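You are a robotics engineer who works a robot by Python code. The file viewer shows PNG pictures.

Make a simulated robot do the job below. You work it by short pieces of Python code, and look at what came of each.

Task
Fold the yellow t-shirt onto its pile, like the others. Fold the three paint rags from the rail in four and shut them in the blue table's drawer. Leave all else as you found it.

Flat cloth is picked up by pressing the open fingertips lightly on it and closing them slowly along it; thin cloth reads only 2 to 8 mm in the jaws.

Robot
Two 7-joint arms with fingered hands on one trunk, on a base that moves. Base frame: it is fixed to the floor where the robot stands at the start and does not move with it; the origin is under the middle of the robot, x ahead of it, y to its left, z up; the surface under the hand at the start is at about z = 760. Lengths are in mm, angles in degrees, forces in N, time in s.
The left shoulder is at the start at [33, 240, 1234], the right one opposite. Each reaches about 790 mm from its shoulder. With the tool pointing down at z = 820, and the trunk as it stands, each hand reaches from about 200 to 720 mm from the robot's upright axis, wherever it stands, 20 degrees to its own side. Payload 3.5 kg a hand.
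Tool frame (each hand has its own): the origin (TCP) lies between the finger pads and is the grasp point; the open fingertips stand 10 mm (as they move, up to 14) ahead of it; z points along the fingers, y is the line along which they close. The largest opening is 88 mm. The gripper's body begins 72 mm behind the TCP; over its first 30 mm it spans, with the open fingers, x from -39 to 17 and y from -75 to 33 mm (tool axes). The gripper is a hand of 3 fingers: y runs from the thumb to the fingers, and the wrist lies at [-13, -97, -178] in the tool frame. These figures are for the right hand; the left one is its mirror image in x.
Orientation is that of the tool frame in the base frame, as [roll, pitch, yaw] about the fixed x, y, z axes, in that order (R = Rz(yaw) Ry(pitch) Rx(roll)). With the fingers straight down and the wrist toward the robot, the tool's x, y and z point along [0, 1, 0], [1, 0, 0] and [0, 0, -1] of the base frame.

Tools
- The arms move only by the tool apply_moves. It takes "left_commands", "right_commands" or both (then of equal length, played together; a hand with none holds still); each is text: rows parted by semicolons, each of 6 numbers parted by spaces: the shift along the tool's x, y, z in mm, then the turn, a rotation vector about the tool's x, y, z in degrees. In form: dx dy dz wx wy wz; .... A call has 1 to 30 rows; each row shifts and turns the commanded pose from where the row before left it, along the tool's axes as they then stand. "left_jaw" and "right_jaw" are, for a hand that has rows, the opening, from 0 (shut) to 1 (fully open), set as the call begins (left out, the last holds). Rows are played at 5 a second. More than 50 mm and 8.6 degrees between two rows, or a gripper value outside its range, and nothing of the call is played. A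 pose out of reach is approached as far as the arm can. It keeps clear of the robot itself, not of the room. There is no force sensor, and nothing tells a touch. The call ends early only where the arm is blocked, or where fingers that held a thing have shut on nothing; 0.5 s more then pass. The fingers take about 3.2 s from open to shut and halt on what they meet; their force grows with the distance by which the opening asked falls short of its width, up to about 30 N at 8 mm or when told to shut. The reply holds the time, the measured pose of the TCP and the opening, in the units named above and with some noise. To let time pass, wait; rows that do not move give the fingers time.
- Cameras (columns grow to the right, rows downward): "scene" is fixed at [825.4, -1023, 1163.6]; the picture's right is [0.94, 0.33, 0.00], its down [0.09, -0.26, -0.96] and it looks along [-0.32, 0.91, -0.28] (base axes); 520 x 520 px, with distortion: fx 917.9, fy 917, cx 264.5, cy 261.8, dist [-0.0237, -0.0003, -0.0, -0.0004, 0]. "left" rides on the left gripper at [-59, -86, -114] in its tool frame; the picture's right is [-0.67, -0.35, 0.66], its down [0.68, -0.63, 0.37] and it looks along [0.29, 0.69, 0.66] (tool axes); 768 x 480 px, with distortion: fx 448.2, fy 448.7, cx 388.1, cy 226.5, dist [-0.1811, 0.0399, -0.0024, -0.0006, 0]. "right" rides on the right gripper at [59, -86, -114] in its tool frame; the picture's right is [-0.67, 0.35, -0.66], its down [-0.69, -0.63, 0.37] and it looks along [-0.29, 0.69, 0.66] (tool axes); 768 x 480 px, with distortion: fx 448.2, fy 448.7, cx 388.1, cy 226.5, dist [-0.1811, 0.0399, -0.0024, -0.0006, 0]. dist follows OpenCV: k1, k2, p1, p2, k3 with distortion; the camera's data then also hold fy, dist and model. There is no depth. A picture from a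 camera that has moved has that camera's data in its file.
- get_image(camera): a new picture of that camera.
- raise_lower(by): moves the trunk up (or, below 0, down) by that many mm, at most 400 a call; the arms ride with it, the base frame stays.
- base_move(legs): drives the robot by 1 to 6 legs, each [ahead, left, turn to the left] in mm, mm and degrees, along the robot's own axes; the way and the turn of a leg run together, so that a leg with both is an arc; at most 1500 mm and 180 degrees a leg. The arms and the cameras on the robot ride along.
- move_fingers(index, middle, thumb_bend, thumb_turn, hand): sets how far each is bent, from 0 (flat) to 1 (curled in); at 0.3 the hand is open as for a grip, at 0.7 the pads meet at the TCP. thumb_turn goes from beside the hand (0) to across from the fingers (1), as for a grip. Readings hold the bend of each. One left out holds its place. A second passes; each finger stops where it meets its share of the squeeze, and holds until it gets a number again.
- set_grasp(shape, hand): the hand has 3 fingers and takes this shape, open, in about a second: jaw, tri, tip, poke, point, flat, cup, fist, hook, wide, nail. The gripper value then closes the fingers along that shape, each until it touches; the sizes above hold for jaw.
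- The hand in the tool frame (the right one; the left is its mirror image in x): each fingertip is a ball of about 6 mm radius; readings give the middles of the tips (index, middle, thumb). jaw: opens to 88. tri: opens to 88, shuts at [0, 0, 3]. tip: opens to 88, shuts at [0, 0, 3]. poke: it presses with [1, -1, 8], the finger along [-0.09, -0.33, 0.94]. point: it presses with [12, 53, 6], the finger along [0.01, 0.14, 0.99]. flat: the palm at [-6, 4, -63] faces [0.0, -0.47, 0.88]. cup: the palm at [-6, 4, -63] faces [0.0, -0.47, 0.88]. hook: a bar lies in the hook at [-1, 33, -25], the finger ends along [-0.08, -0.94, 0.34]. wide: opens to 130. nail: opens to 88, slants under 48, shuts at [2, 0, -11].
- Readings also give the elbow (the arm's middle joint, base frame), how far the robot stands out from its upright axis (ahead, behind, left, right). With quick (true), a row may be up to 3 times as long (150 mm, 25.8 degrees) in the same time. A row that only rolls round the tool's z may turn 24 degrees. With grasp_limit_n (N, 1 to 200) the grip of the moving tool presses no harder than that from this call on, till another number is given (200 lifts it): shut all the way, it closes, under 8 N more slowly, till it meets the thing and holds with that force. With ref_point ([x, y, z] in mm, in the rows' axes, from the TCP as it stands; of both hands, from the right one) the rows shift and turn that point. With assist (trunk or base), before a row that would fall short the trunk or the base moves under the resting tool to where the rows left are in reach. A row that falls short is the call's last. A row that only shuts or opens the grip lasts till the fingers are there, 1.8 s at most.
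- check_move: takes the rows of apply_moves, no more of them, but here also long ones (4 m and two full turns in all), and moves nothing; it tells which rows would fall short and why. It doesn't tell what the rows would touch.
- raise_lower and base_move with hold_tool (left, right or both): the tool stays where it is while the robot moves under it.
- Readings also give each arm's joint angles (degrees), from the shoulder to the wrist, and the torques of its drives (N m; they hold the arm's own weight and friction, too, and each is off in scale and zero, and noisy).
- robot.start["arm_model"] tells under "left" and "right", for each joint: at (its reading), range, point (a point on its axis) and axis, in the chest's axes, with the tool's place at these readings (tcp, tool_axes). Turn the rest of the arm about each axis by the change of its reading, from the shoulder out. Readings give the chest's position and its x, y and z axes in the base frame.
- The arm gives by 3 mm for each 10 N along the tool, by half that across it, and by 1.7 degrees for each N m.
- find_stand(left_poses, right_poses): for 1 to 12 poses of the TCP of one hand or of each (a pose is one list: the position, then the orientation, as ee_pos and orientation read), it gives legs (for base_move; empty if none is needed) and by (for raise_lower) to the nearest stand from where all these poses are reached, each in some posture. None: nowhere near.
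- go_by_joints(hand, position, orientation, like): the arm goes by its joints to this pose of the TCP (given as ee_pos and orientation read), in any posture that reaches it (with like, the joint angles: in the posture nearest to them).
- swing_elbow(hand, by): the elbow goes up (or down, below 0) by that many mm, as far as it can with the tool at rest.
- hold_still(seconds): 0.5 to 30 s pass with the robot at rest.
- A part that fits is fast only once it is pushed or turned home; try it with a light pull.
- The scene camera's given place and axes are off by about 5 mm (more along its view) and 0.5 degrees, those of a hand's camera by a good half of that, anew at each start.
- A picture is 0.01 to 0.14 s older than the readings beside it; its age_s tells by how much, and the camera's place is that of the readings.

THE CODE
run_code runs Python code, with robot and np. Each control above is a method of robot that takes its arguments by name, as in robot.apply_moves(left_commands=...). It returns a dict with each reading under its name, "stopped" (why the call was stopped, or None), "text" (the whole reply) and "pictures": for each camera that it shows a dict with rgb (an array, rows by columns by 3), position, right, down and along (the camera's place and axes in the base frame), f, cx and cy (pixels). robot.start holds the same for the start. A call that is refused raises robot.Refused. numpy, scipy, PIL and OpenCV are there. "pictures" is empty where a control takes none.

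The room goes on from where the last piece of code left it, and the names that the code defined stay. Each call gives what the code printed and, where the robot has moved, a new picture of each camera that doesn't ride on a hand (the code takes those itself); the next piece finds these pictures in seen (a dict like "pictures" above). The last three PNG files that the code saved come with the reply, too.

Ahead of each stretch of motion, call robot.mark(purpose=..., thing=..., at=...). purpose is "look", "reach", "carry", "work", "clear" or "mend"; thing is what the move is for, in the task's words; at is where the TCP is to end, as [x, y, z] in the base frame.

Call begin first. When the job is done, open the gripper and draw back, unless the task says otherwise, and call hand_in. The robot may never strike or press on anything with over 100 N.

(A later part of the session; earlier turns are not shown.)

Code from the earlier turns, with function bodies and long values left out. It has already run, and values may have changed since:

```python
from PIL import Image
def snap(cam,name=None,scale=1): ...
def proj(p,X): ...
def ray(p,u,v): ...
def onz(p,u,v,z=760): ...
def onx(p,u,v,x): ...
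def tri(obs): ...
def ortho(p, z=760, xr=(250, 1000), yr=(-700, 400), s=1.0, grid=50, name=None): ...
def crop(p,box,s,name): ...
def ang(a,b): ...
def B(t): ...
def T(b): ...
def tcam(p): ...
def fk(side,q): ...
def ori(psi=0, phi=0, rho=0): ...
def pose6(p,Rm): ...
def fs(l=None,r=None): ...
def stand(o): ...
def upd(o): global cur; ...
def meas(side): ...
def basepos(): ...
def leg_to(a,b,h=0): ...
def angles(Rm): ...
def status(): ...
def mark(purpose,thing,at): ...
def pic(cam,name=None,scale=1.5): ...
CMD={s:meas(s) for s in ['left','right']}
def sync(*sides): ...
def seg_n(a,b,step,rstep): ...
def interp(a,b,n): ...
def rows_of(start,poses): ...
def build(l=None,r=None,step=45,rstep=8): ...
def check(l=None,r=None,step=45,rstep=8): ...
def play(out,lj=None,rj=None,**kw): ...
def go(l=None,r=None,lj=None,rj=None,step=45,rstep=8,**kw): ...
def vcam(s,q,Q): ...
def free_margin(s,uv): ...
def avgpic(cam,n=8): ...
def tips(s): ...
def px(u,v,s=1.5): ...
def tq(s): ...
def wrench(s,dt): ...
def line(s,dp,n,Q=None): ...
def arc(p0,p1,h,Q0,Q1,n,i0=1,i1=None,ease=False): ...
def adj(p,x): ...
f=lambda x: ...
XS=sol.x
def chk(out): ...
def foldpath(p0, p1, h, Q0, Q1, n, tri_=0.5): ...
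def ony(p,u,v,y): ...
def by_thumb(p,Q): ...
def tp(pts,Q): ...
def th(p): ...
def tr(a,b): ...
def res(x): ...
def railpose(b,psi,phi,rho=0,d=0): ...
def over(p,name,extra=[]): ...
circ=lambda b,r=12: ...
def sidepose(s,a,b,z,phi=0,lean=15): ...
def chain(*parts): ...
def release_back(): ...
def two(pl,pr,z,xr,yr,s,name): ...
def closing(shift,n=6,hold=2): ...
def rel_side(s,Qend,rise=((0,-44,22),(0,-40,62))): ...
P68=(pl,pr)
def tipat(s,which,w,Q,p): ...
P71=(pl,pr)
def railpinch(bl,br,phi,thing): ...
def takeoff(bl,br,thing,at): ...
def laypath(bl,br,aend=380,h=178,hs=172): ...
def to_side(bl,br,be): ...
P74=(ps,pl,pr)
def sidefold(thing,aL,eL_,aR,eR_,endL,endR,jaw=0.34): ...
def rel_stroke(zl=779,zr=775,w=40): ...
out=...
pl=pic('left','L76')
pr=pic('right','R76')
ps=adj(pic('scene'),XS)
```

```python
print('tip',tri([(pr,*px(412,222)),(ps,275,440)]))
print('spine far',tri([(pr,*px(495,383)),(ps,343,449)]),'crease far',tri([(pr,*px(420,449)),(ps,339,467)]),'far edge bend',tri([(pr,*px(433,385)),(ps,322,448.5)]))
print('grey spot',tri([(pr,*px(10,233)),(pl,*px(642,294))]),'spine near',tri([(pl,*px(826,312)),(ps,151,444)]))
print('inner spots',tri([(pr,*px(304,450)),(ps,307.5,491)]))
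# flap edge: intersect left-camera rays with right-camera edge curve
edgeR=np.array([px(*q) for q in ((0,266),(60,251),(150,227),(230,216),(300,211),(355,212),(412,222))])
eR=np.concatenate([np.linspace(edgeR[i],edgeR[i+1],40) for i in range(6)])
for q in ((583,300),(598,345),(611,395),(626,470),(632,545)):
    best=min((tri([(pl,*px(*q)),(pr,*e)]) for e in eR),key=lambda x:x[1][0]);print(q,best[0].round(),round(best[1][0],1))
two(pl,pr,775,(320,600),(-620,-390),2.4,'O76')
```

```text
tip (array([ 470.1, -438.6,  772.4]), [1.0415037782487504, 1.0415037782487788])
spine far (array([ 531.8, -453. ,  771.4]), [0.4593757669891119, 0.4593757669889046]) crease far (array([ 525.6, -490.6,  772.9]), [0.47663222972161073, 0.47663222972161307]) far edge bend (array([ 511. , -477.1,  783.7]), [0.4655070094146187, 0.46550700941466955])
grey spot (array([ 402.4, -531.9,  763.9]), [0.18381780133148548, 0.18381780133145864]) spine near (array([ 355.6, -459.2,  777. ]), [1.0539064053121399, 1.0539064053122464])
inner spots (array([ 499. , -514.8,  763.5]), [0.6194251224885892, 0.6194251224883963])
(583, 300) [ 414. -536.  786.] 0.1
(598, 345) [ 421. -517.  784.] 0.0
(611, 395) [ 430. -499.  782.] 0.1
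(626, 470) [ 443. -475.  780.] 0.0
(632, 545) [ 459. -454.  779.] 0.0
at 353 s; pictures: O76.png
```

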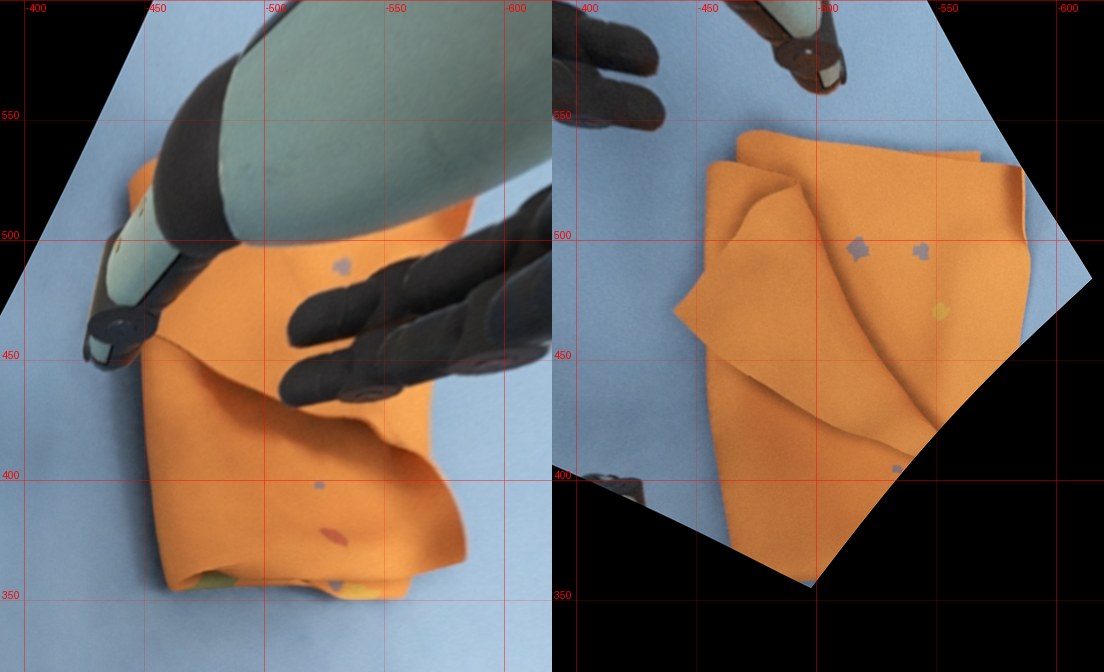

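```python
mark('mend','orange paint rag',(535,-605,800))
QL=ori(-55,26,3);w=55
l=[tipat('left','thumb',w,QL,p) for p in ((415,-472,808),(419,-479,777),(437,-496,774),(465,-526,773),(495,-560,773),(517,-587,773.5),(522,-594,800))]+[((470,-480,890),ori(-45,5,2))]
r=[((530,-600,910),ori(70,0,-6)),((530,-660,945),ori(55,5,-4))]+[((530,-680-6*i,960+4*i),ori(48-2*i,8,-3)) for i in range(5)]+[((525,-680,985),ori(32,12,-2))]
out=build(l,r,step=[45,30,12,13,13,13,26,45]);print(chk(out))
play(out,0.62,0.6);status()
pl=pic('left','L77'); pr=pic('right','R77');ps=adj(pic('scene'),XS);P77=(ps,pl,pr);two(pl,pr,770,(320,600),(-680,-410),2.2,'O77')
```

```text
30 every row is in reach
True
t 360.4 stopped None base [  40.9 -475.1   -0.3] trunk [-311.0, 144.0] chest [  31.7 -473.6 1236. ] bow 3.4
  left [ 470.8 -478.6  889.4] [-44.9   4.9   1.9] w 52.8 elbow [ 366.8 -137.3 1186. ] q [ 75.9  38.3 -96.6 108.1  39.3 -51.7  85.2]
  right [ 525.9 -678.3  983.4] [32.  11.8 -2. ] w 51.2 elbow [ 291.7 -913.  1344. ] q [ 104.6   70.1 -130.   118.6    6.6  -26.3  116. ]
at 360 s; pictures: scene, L77.png, R77.png, O77.png
```

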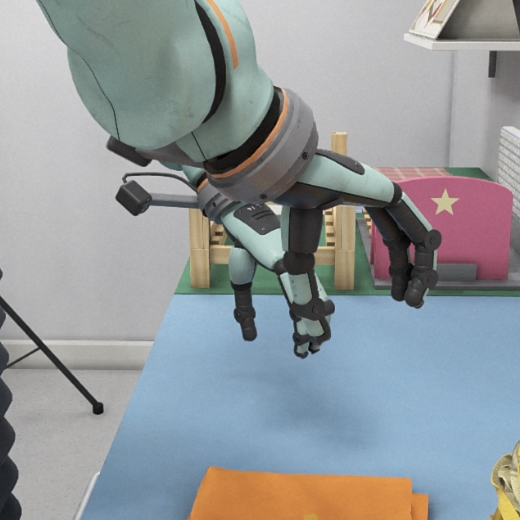

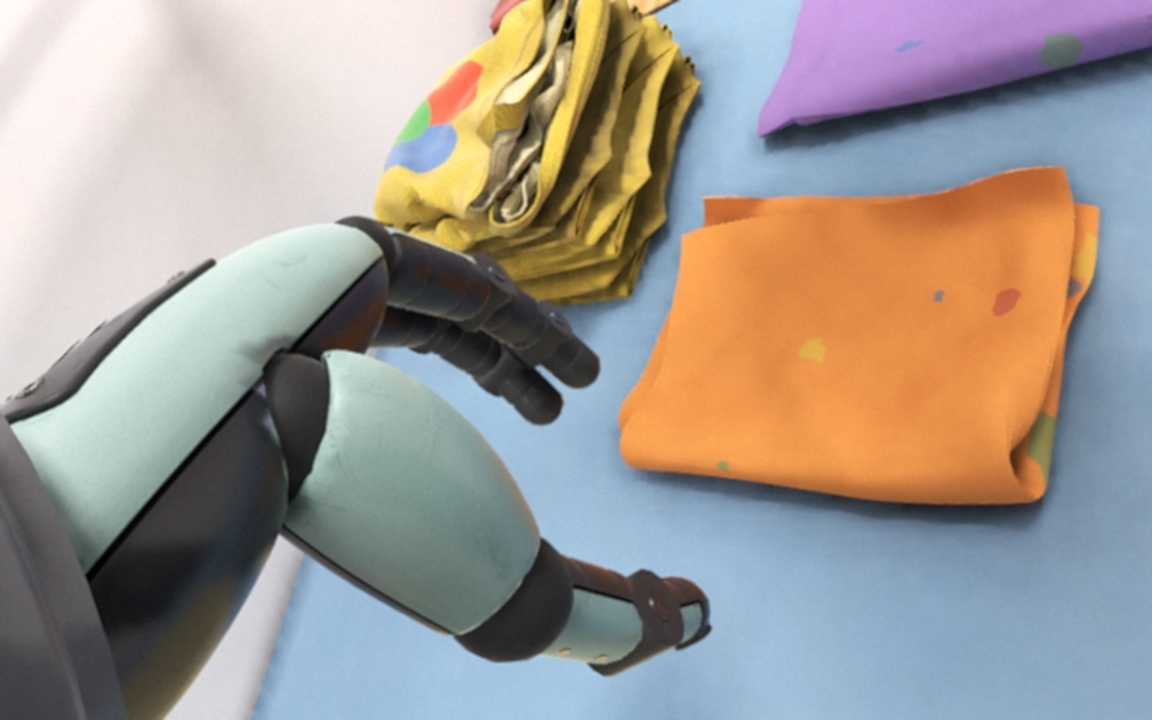

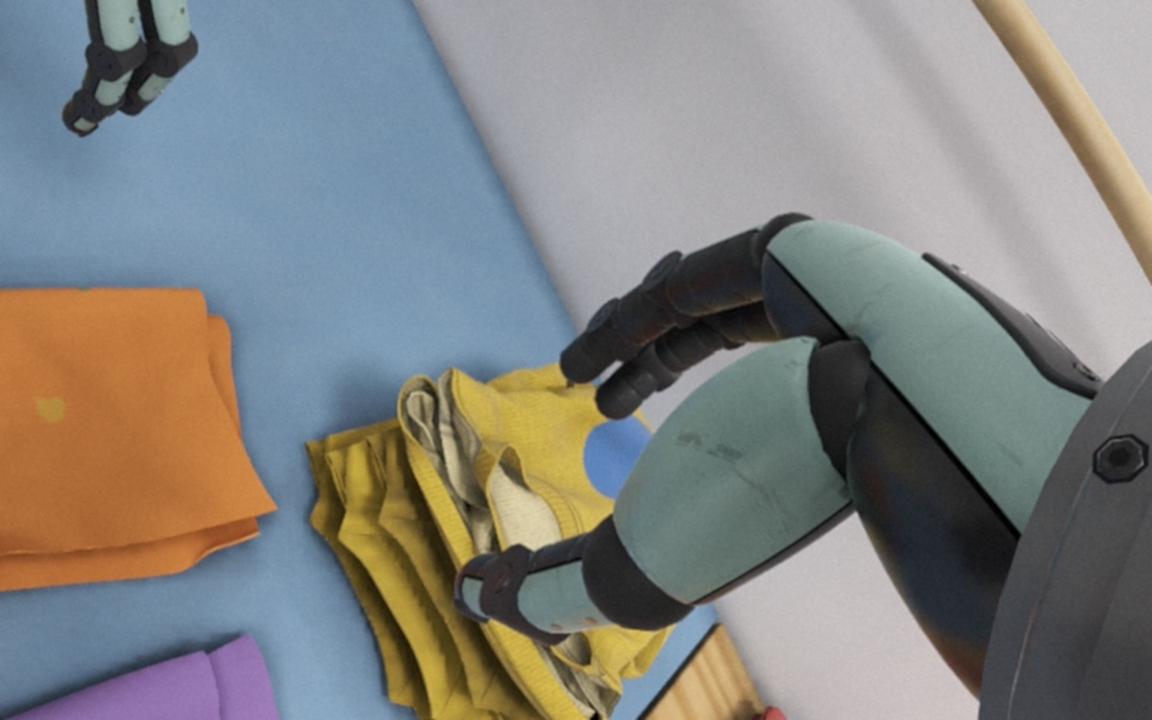

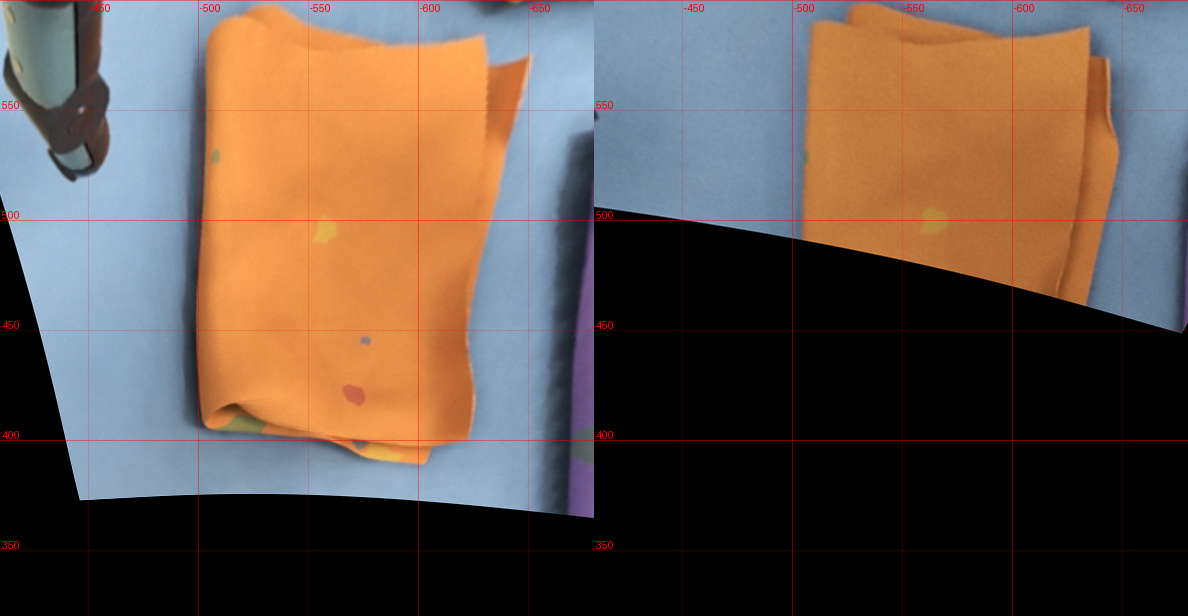

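```python
r74=P74[2]
print('bracket',onx(r74,*px(1036,162),935),'shelf wall end',onx(r74,*px(1102,152),935),'scene',onx(ps,493,76,935))
print('shelf front corner',tri([(ps,405,37),(P68[1],*px(961,88))]), onx(P68[1],*px(961,88),935))
print('white top ends',onx(P71[0],*px(497,662),853),onx(P68[1],*px(1124,97),850), 'rail end',onx(P68[1],*px(1100,95),853))
print('left bottom',onx(P68[1],*px(991,160),838))
```

```text
bracket [935.  552.6 986.2] shelf wall end [ 935.   524.1 1072.2] scene [935.  916.4 999. ]
shelf front corner (array([ 636.9, -195.2, 1062.6]), [72.18395227652412, 72.18395227652393]) [ 935.   519.8 1062.5]
white top ends [ 853.  -246.  1194.3] [ 850.     2.  1187.5] rail end [ 853.    43.1 1172.8]
left bottom [ 838.   -18.4 1012.5]
at 360 s; pictures: none, as the robot has not moved
```

```python
mark('reach','white paint rag',(837,-128,1225))
l=[((560,-400,1050),ori(-22,15)),((600,-380,1150),ori(-11,20))]
r=[((575,-600,1085),ori(18,17)),((600,-570,1150),ori(11,20))]
out=build(l,r,step=45);print(chk(out))
play(out,0.6,0.6)
upd(robot.base_move(legs=[leg_to(97,-140,0)]));sync();status()
pl=pic('left','L78'); pr=pic('right','R78');P78=(pl,pr)
```

```text
8 every row is in reach
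True
t 365.7 stopped None base [  94.7 -147.1    0.9] trunk [-310.0, 144.0] chest [  84.8 -143.3 1235.1] bow 3.4
  left [ 652.9  -42.5 1148.2] [-10.2  19.8   0. ] w 52.1 elbow [ 382.4  252.7 1327. ] q [ 97.5  59.  -84.2 112.   64.1 -71.1 101.3]
  right [ 654.6 -232.3 1148.1] [12.  19.9 -0.3] w 51.2 elbow [ 363.9 -469.4 1446. ] q [ 130.3   51.2 -127.1  111.7   54.   -45.1  122. ]
at 366 s; pictures: scene, L78.png, R78.png
```

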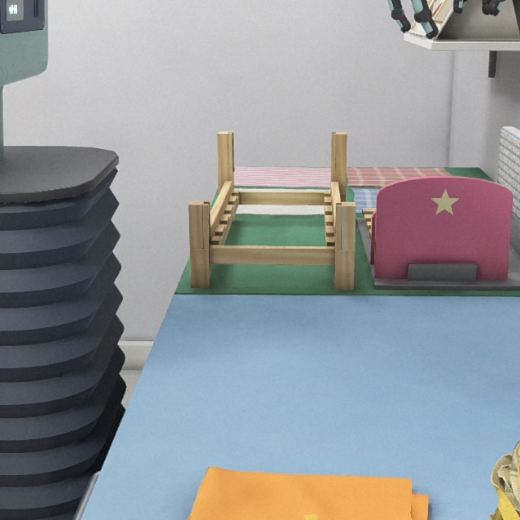

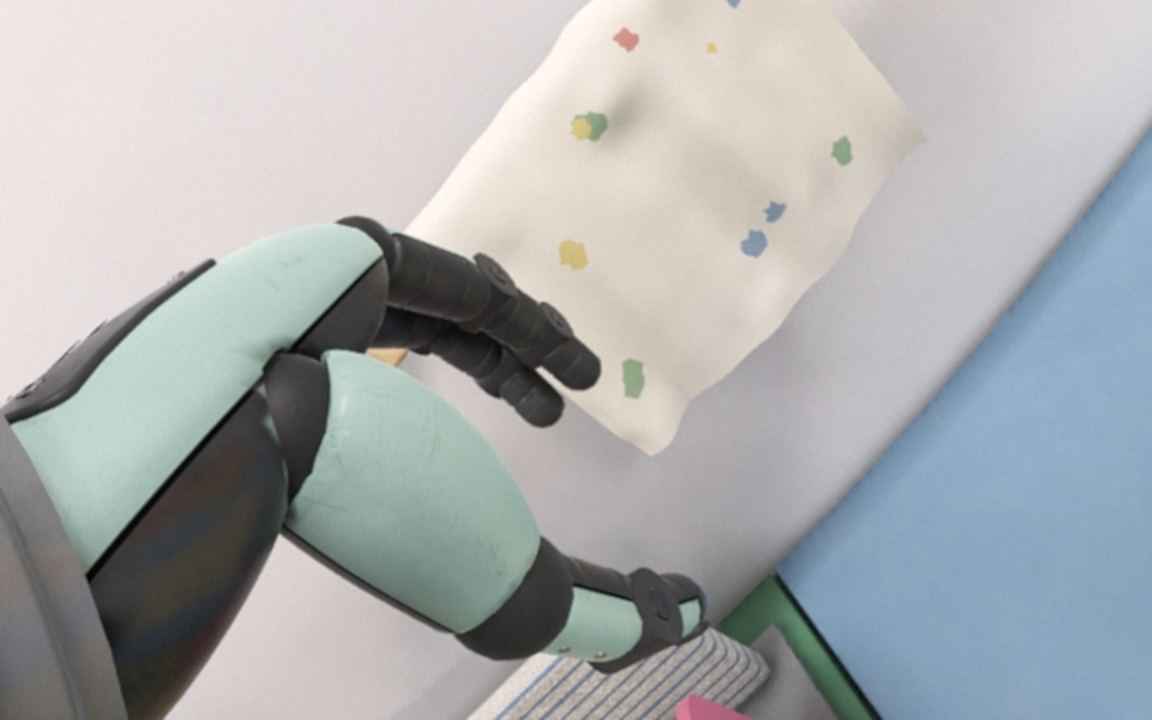

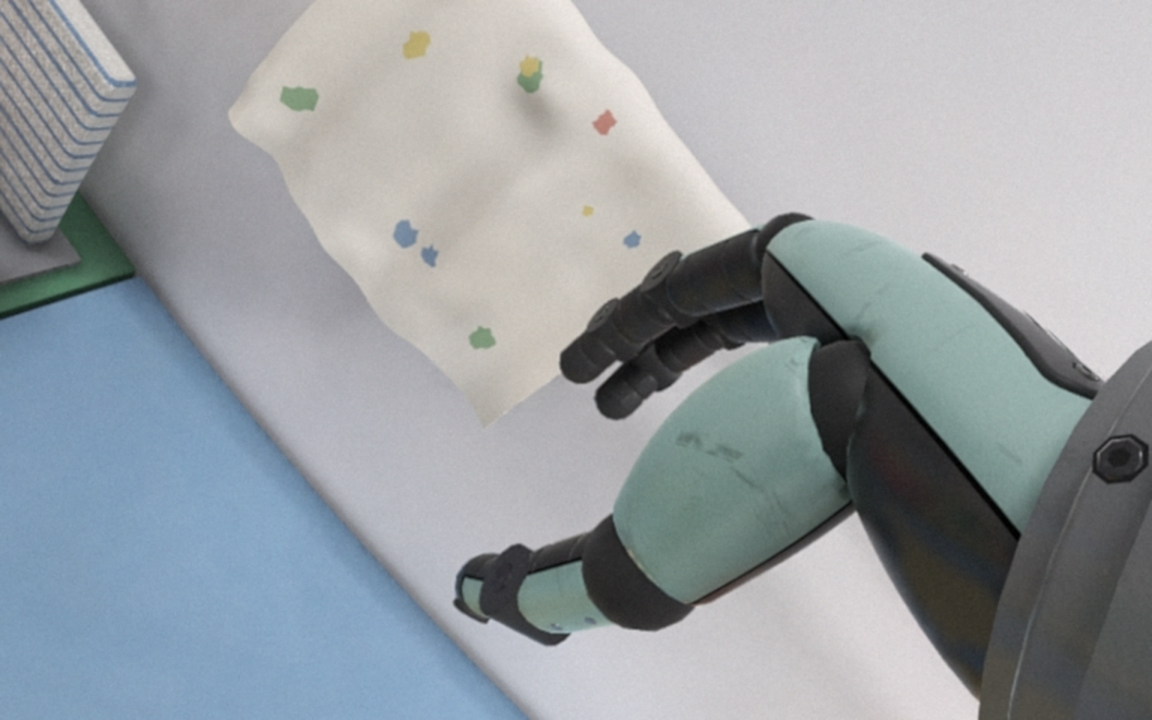

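```python
print('BL',tr((652,456),(229,115)),'BR',tr((927,140),(486,427)))
l=[((715,-38,1200),ori(-10,21)),((785,-35,1235),ori(-10,21)),railpose(-35,-10,19,0,42)]
r=[((715,-228,1200),ori(11,21)),((785,-225,1235),ori(10,21)),railpose(-224,10,19,0,42)]
out=build(l,r,step=[40,40,20]);ok=chk(chain(out,([railpose(-35,-10,19,0,0)],[railpose(-224,10,19,0,0)],20,8)))
if ok:
    play(out,0.6,0.6);status()
    pl=pic('left'); pr=pic('right');P79=(pl,pr)
    over(pl,'L79',[(circ(b),'red') for b in (25,5,-12,-35)]);over(pr,'R79',[(circ(b),'red') for b in (-224,-247,-270,-300)])
```

```text
BL (array([ 854.1,   -3.7, 1006.2]), [1.3364036100914423, 1.3364036100913408]) BR (array([ 834.3, -238.8, 1019. ]), [2.8673707113559743, 2.867370711356098])
11 every row is in reach
t 368.4 stopped None base [  94.7 -147.2    0.9] trunk [-310.0, 144.0] chest [  86.4 -145.3 1234.6] bow 3.5
  left [ 839.2  -34.  1221.7] [-10.2  18.8   0.1] w 52.1 elbow [ 432.4  127.2 1318. ] q [101.5  33.3 -76.4  43.7  89.1 -54.3  43.7]
  right [ 839.3 -228.7 1221.2] [ 9.9 19.  -0. ] w 51.2 elbow [ 427.1 -387.5 1362. ] q [ 113.4   31.7 -109.3   44.5  110.3  -40.8   45.9]
at 368 s; pictures: scene, L79.png, R79.png
```

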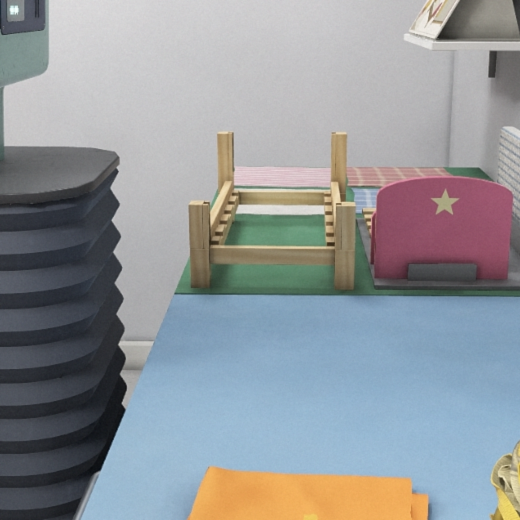

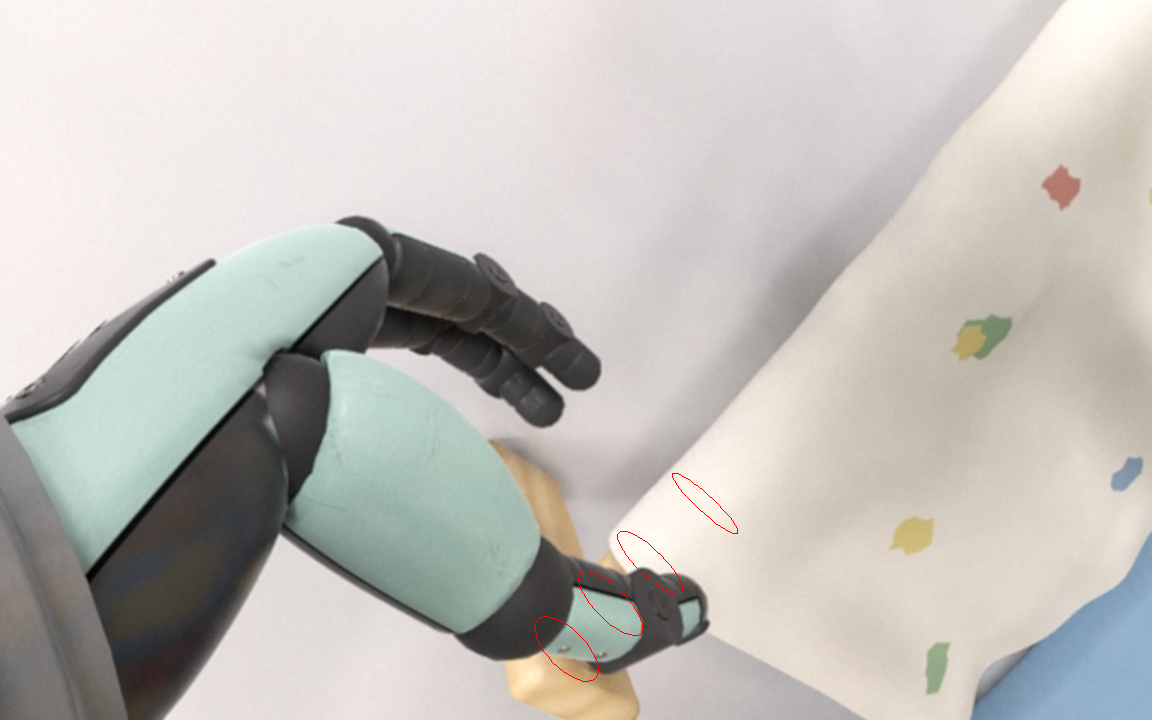

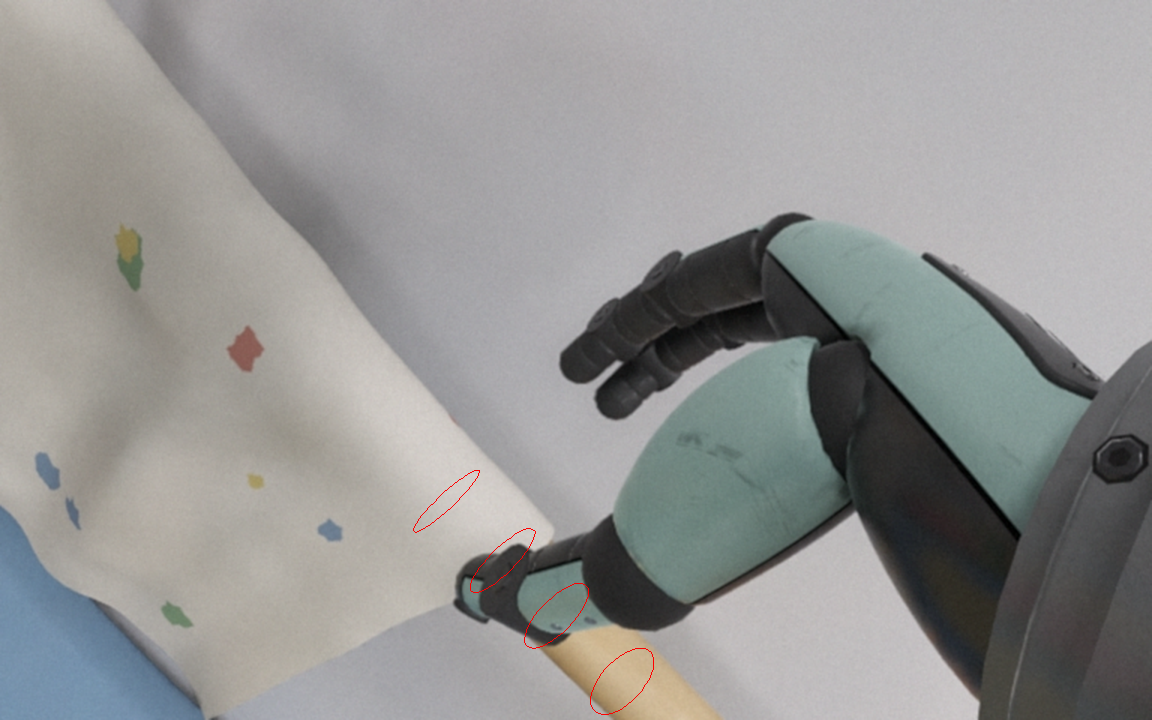

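```python
railpinch(-33,-224,19,'white paint rag')
pl=pic('left','L80'); pr=pic('right','R80')
```

```text
offset {'left': array([-1.1,  1.5, -0.2]), 'right': array([-1.2,  2.2,  0.3])}
t 376.4 stopped None base [  94.7 -147.2    0.9] trunk [-310.0, 144.0] chest [  85.7 -145.2 1235.1] bow 3.5
  left [ 843.4  -32.2 1205.4] [-10.2  18.9   0.1] w 10.9 elbow [ 434.6  124.4 1308. ] q [ 99.6  32.3 -75.5  42.5  87.3 -52.7  42.7]
  right [ 843.6 -226.2 1205.1] [ 9.9 19.   0.1] w 5.9 elbow [ 431.1 -381.4 1353. ] q [ 111.9   30.  -110.6   42.7  110.6  -38.8   45.2]
at 377 s; pictures: scene, L80.png, R80.png
```

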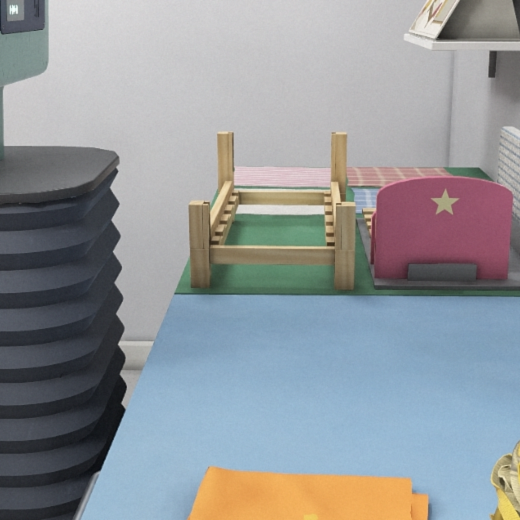

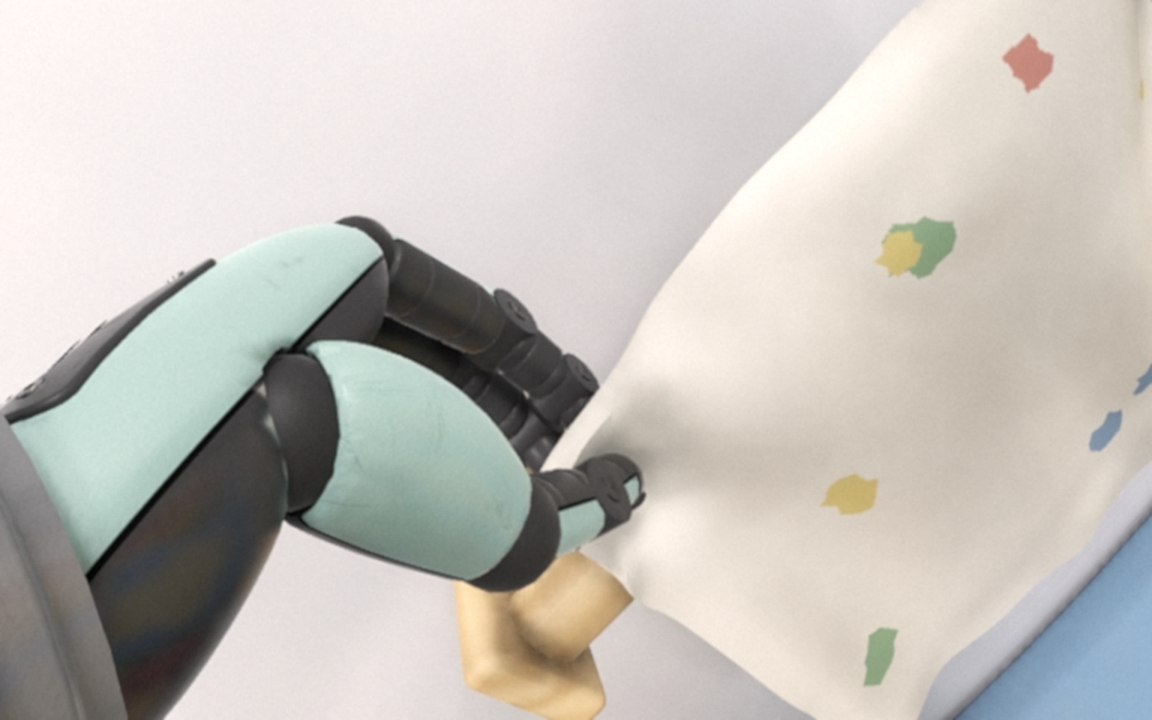

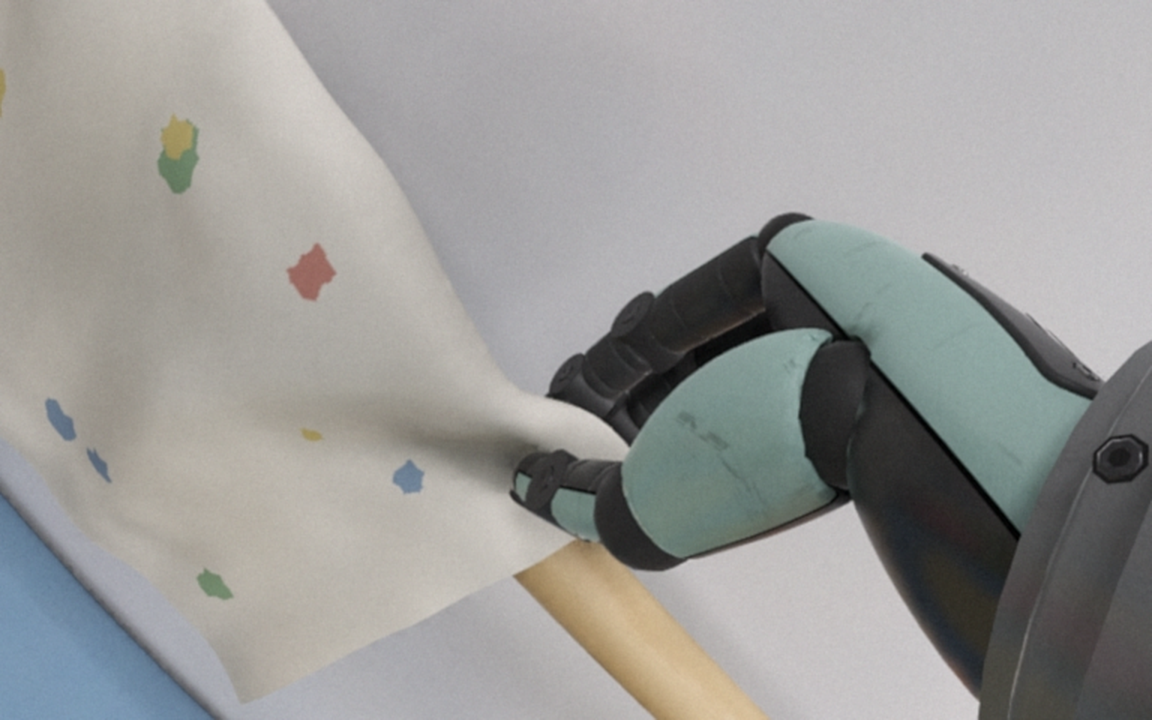

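```python
takeoff(-32,-224,'white paint rag',(515,-302,1050));status()
upd(robot.base_move(legs=[leg_to(42,-315,0)]));sync();status()
ps=adj(pic('scene','S81'),XS);pl=pic('left','L81'); pr=pic('right','R81')
```

```text
20 every row is in reach
t 382.0 stopped None base [  94.7 -147.2    0.9] trunk [-310.0, 144.0] chest [  84.4 -145.  1235.3] bow 3.4
  left [ 570.8  -32.2 1051. ] [-9.9 19.8  0.1] w 1.7 elbow [ 376.7  274.5 1279. ] q [ 86.6  60.5 -90.5 130.   47.2 -82.8 122.3]
  right [ 571.2 -224.5 1050.2] [10.1 19.7  0.2] w 0.7 elbow [ 402.7 -482.6 1373. ] q [ 112.7   50.  -118.5  128.2   45.4  -75.4  144.7]
t 384.6 stopped None base [  38.8 -312.    -0.2] trunk [-311.0, 144.0] chest [  30.8 -313.5 1235.3] bow 3.4
  left [ 519.4 -208.1 1051.4] [-10.8  19.8   0.2] w 1.7 elbow [ 330.7  103.3 1278. ] q [ 86.6  60.5 -90.5 129.9  47.1 -82.8 122.3]
  right [ 516.6 -400.2 1050.4] [ 9.2 20.3  0.3] w 0.7 elbow [ 345.4 -653.3 1372. ] q [ 112.4   49.9 -118.4  128.4   45.1  -76.   145.2]
at 386 s; pictures: scene, S81.png, L81.png, R81.png
```

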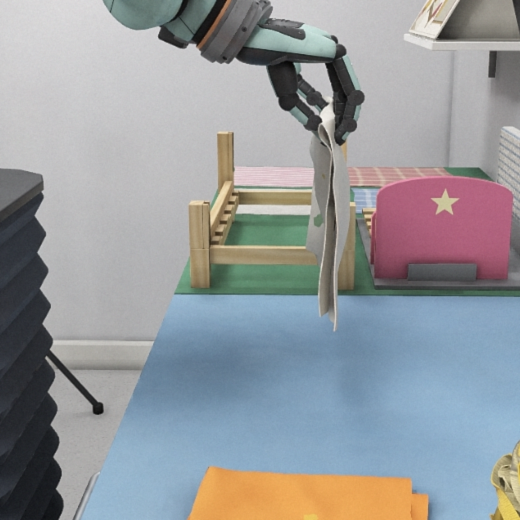

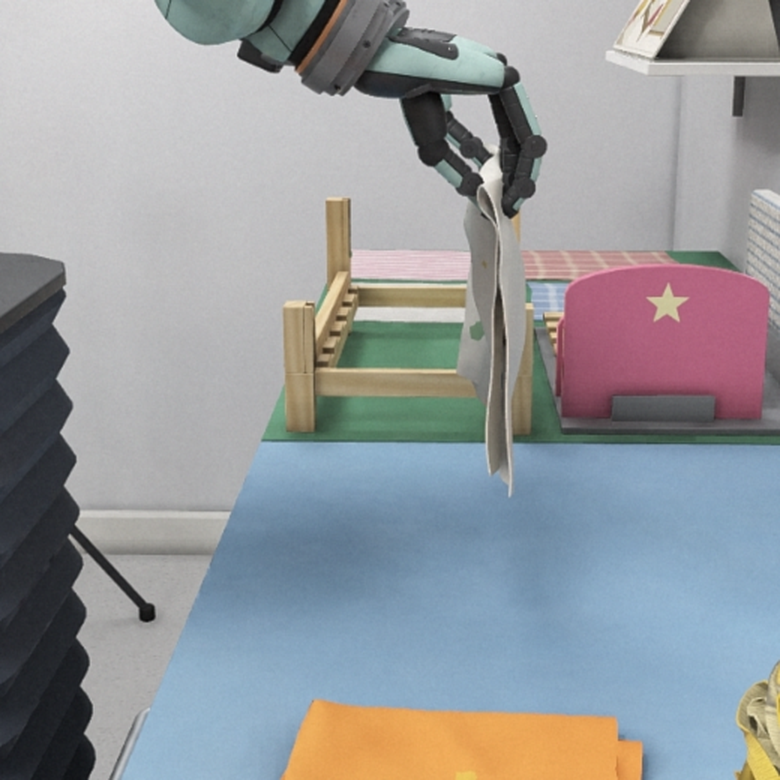

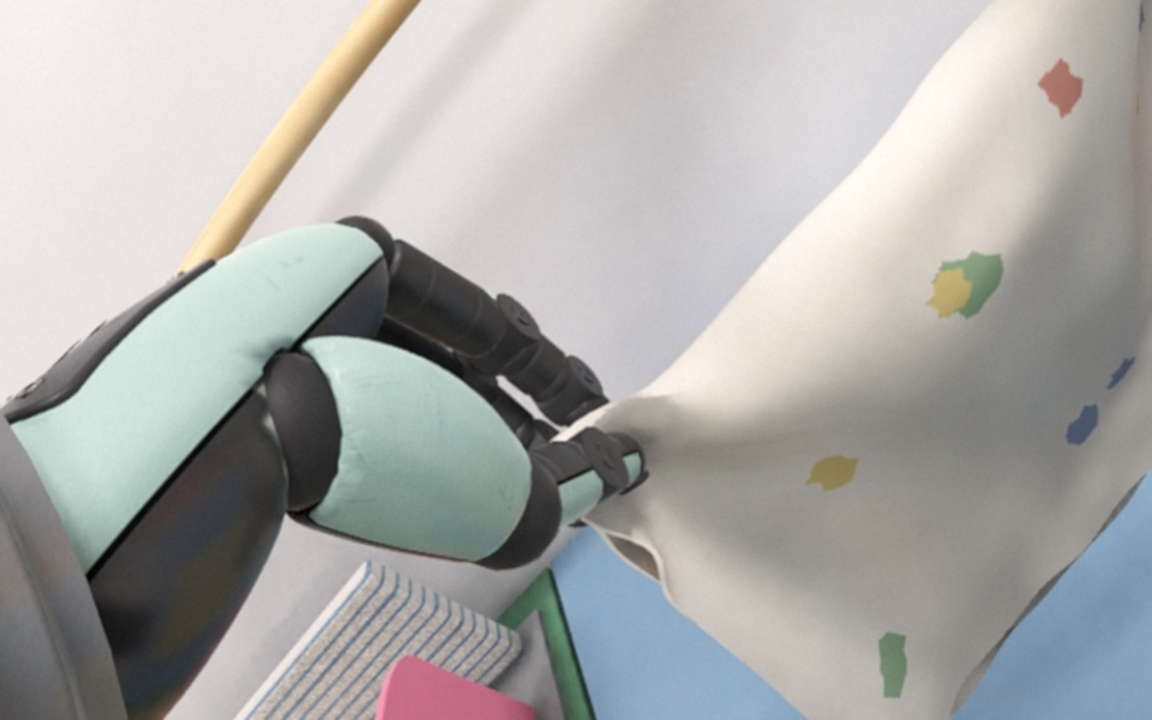

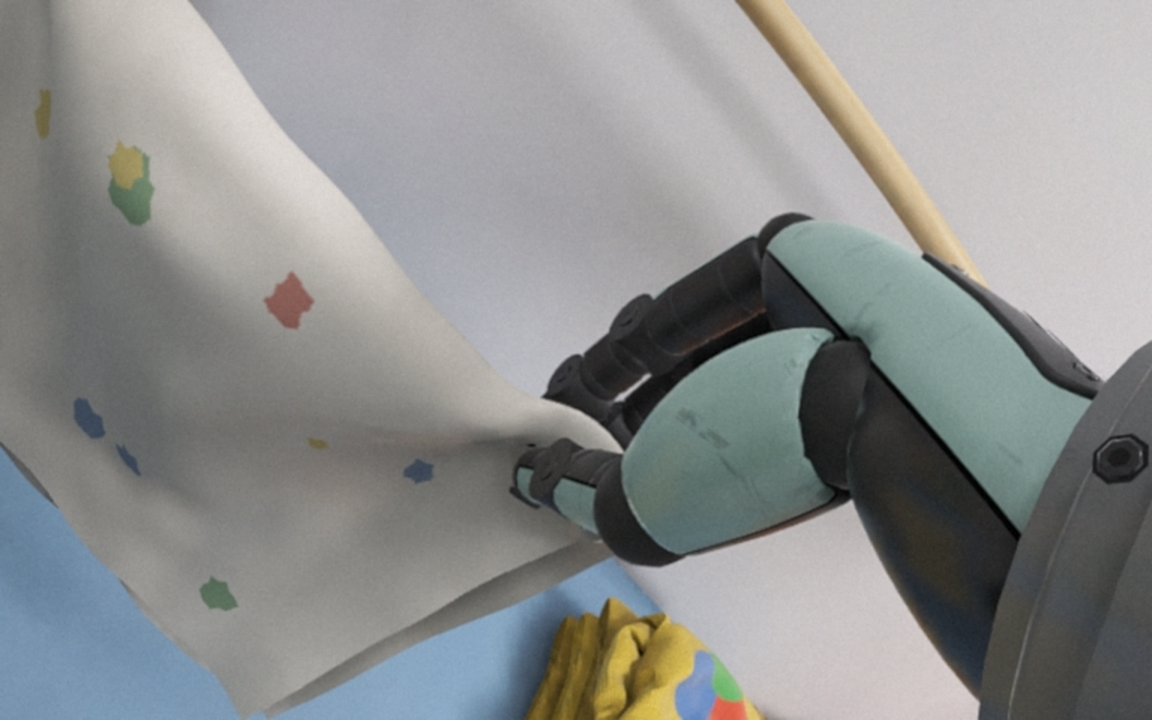

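```python
print(ony(ps,*px(491,477),-424),ony(ps,*px(510,496),-424),ony(ps,*px(490,160),-424))
bl,br=-207,-399
o1=laypath(bl,br,380,174,162);chk(o1)
c0=dict(CMD)
for s in o1: CMD[s]=o1[s][-1]
o2=to_side(bl,br,-184);CMD.update(c0)
chk({s:o1[s]+o2[s] for s in o1})
```

```text
[ 516.2 -424.   887.6] [ 527.9 -424.   875.4] [ 512.9 -424.  1078.1]
23 every row is in reach
40 every row is in reach
at 386 s; pictures: scene
```

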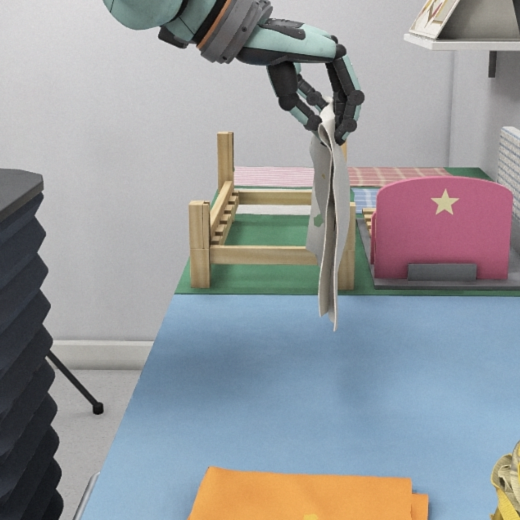

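```python
mark('carry','white paint rag',(380,-303,786))
if play(o1):
    status()
    mark('reach','white paint rag',(445,-192,835))
    out=to_side(bl,br,-184)
    play(out,0.45,0.45);status()
pl=pic('left','L82'); pr=pic('right','R82');ps=adj(pic('scene'),XS);P82=(ps,pl,pr)
I1=ortho(pl,z=764,xr=(320,600),yr=(-460,-140),s=1.6);I2=ortho(pr,z=764,xr=(320,600),yr=(-460,-140),s=1.6);I3=ortho(ps,z=764,xr=(320,600),yr=(-460,-140),s=1.6)
I=Image.new('RGB',(I1.width*3,I1.height));[I.paste(x,(i*I1.width,0)) for i,x in enumerate((I1,I2,I3))];I.save('O82.png')
```

```text
t 391.8 stopped None base [  38.8 -311.9   -0.2] trunk [-311.0, 144.0] chest [  30.  -311.3 1235.2] bow 3.3
  left [ 380.4 -205.9  785.6] [-9.8 39.8 -0.4] w 1.3 elbow [ 224.6   78.8 1018. ] q [  33.7   38.3 -102.3  105.2  -24.2 -100.7  148.4]
  right [ 380.2 -398.5  785.6] [10.3 39.8 -0.3] w 0.7 elbow [ 249.  -676.7 1021. ] q [  39.4   33.7 -108.2  103.9  -16.  -107.7  153.2]
t 396.3 stopped None base [  38.8 -311.9   -0.2] trunk [-311.0, 144.0] chest [  32.  -309.9 1235.8] bow 3.4
  left [ 381.9 -186.7  833.6] [-90.    0.3   5.8] w 40.3 elbow [ 353.8   70.  1252. ] q [  87.6   50.2 -130.3  113.5  -32.8   -7.3   98.5]
  right [ 505.1 -196.4  833.8] [ 89.9  -0.3 -12. ] w 39.9 elbow [ 378.7 -465.7 1221. ] q [  94.9    5.8 -126.9   66.7   -7.5    5.6   96.1]
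at 396 s; pictures: scene, L82.png, R82.png, O82.png
```

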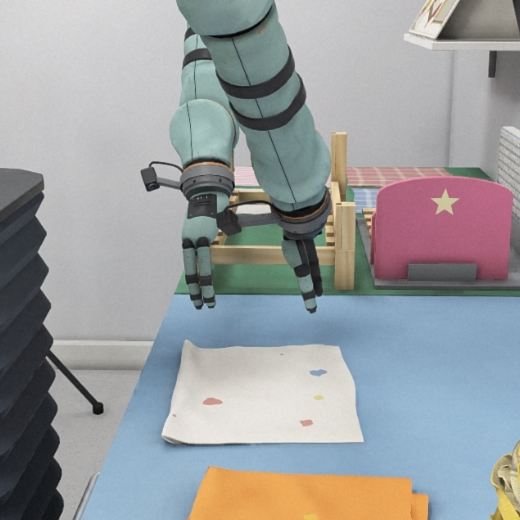

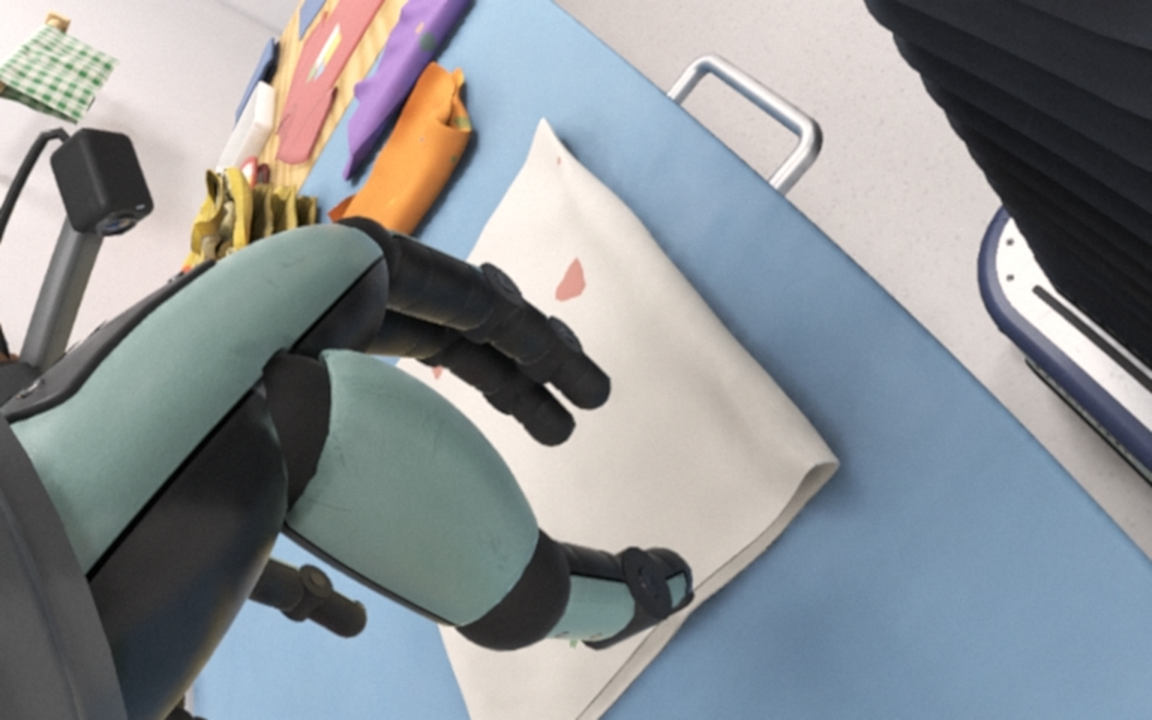

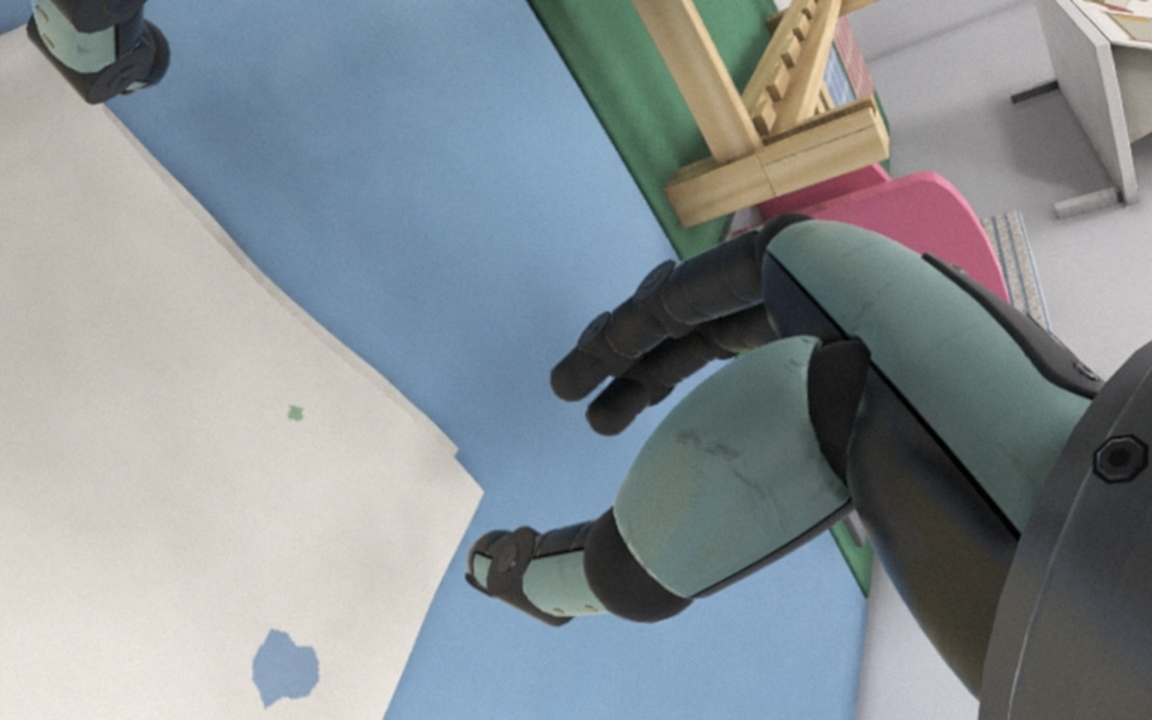

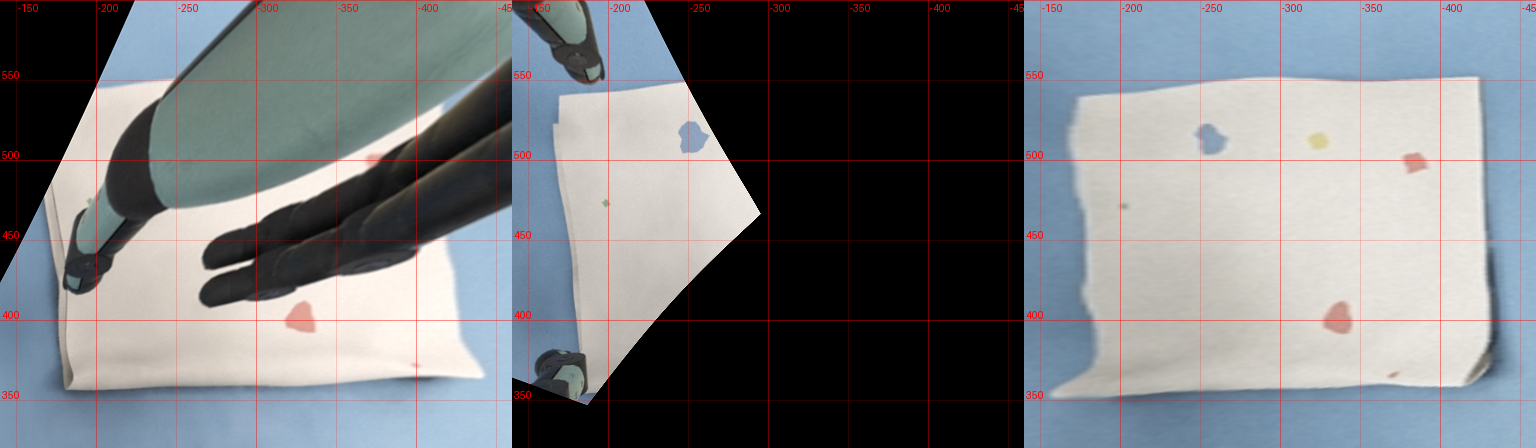

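```python
thing='white paint rag'
yl=0.45*44+6.3;yr=0.5*44+6.3
mark('reach',thing,(440,-210,769))
l=[sidepose('left',377,-178+5-yl,786,2,4),sidepose('left',377,-178+5-yl,768.5,2,4)]
r=[sidepose('right',500,-167.5+5-yr,786,0,7),sidepose('right',500,-167.5+5-yr,768.5,0,5)]
o1=build(l,r,step=[25,9]);c0=dict(CMD)
for s in o1: CMD[s]=o1[s][-1]
o2=closing({'left':(0,-15,-0.3),'right':(0,-17,-0.3)},6,3)
for s in o1: CMD[s]=o2[s][-1]
endL=(382,-367,786);endR=(509,-360,784)
o3={'left':foldpath(CMD['left'][0],endL,60,CMD['left'][1],ori(-90,0,5),13),'right':foldpath(CMD['right'][0],endR,60,CMD['right'][1],ori(90,2,-7),13)}
CMD.update(c0)
if chk({s:o1[s]+o2[s]+o3[s] for s in o1}):
    play(o1,0.45,0.5);print(tips('left'),tips('right'))
    play(o2,0,0);status()
    mark('work',thing,(445,-363,785))
    play({s:o3[s][:4] for s in o3});status()
    pl=pic('left','L83'); pr=pic('right','R83');ps=adj(pic('scene'),XS);crop(ps,(130,290,400,460),4,'c1')
```

```text
27 every row is in reach
[[ 370.8 -224.8  769. ]
 [ 385.9 -224.8  769.9]
 [ 376.8 -171.4  768.7]] [[ 494.5 -161.8  767.2]
 [ 508.3 -160.2  768. ]
 [ 500.  -217.9  768.9]]
t 400.2 stopped None base [  38.8 -311.9   -0.2] trunk [-311.0, 144.0] chest [  29.2 -310.6 1235. ] bow 3.3
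  left [ 376.8 -214.4  771. ] [-90.    2.3   4.1] w 10.2 elbow [ 352.1   57.9 1178. ] q [  74.3   43.6 -122.4  101.4  -34.7   -4.2   95.2]
  right [ 499.7 -205.3  771.3] [90.1 -0.2 -4.9] w 5.6 elbow [ 360.  -468.3 1142. ] q [  80.3    1.8 -121.7   47.   -21.5   22.1   93.4]
t 402.0 stopped None base [  38.8 -311.9   -0.2] trunk [-311.0, 144.0] chest [  32.1 -310.9 1235.1] bow 3.4
  left [ 378.1 -246.8  816.3] [-89.9   1.7   4. ] w 0.0 elbow [ 377.    16.6 1232. ] q [  87.6   38.5 -129.6  108.5  -31.7  -11.3  107.7]
  right [ 502.  -238.8  815.3] [90.1  0.7 -5.6] w 0.0 elbow [ 383.3 -511.1 1196. ] q [  87.9   13.1 -121.4   66.3  -19.6   14.6   96.2]
at 406 s; pictures: scene, L83.png, R83.png, c1.png
```

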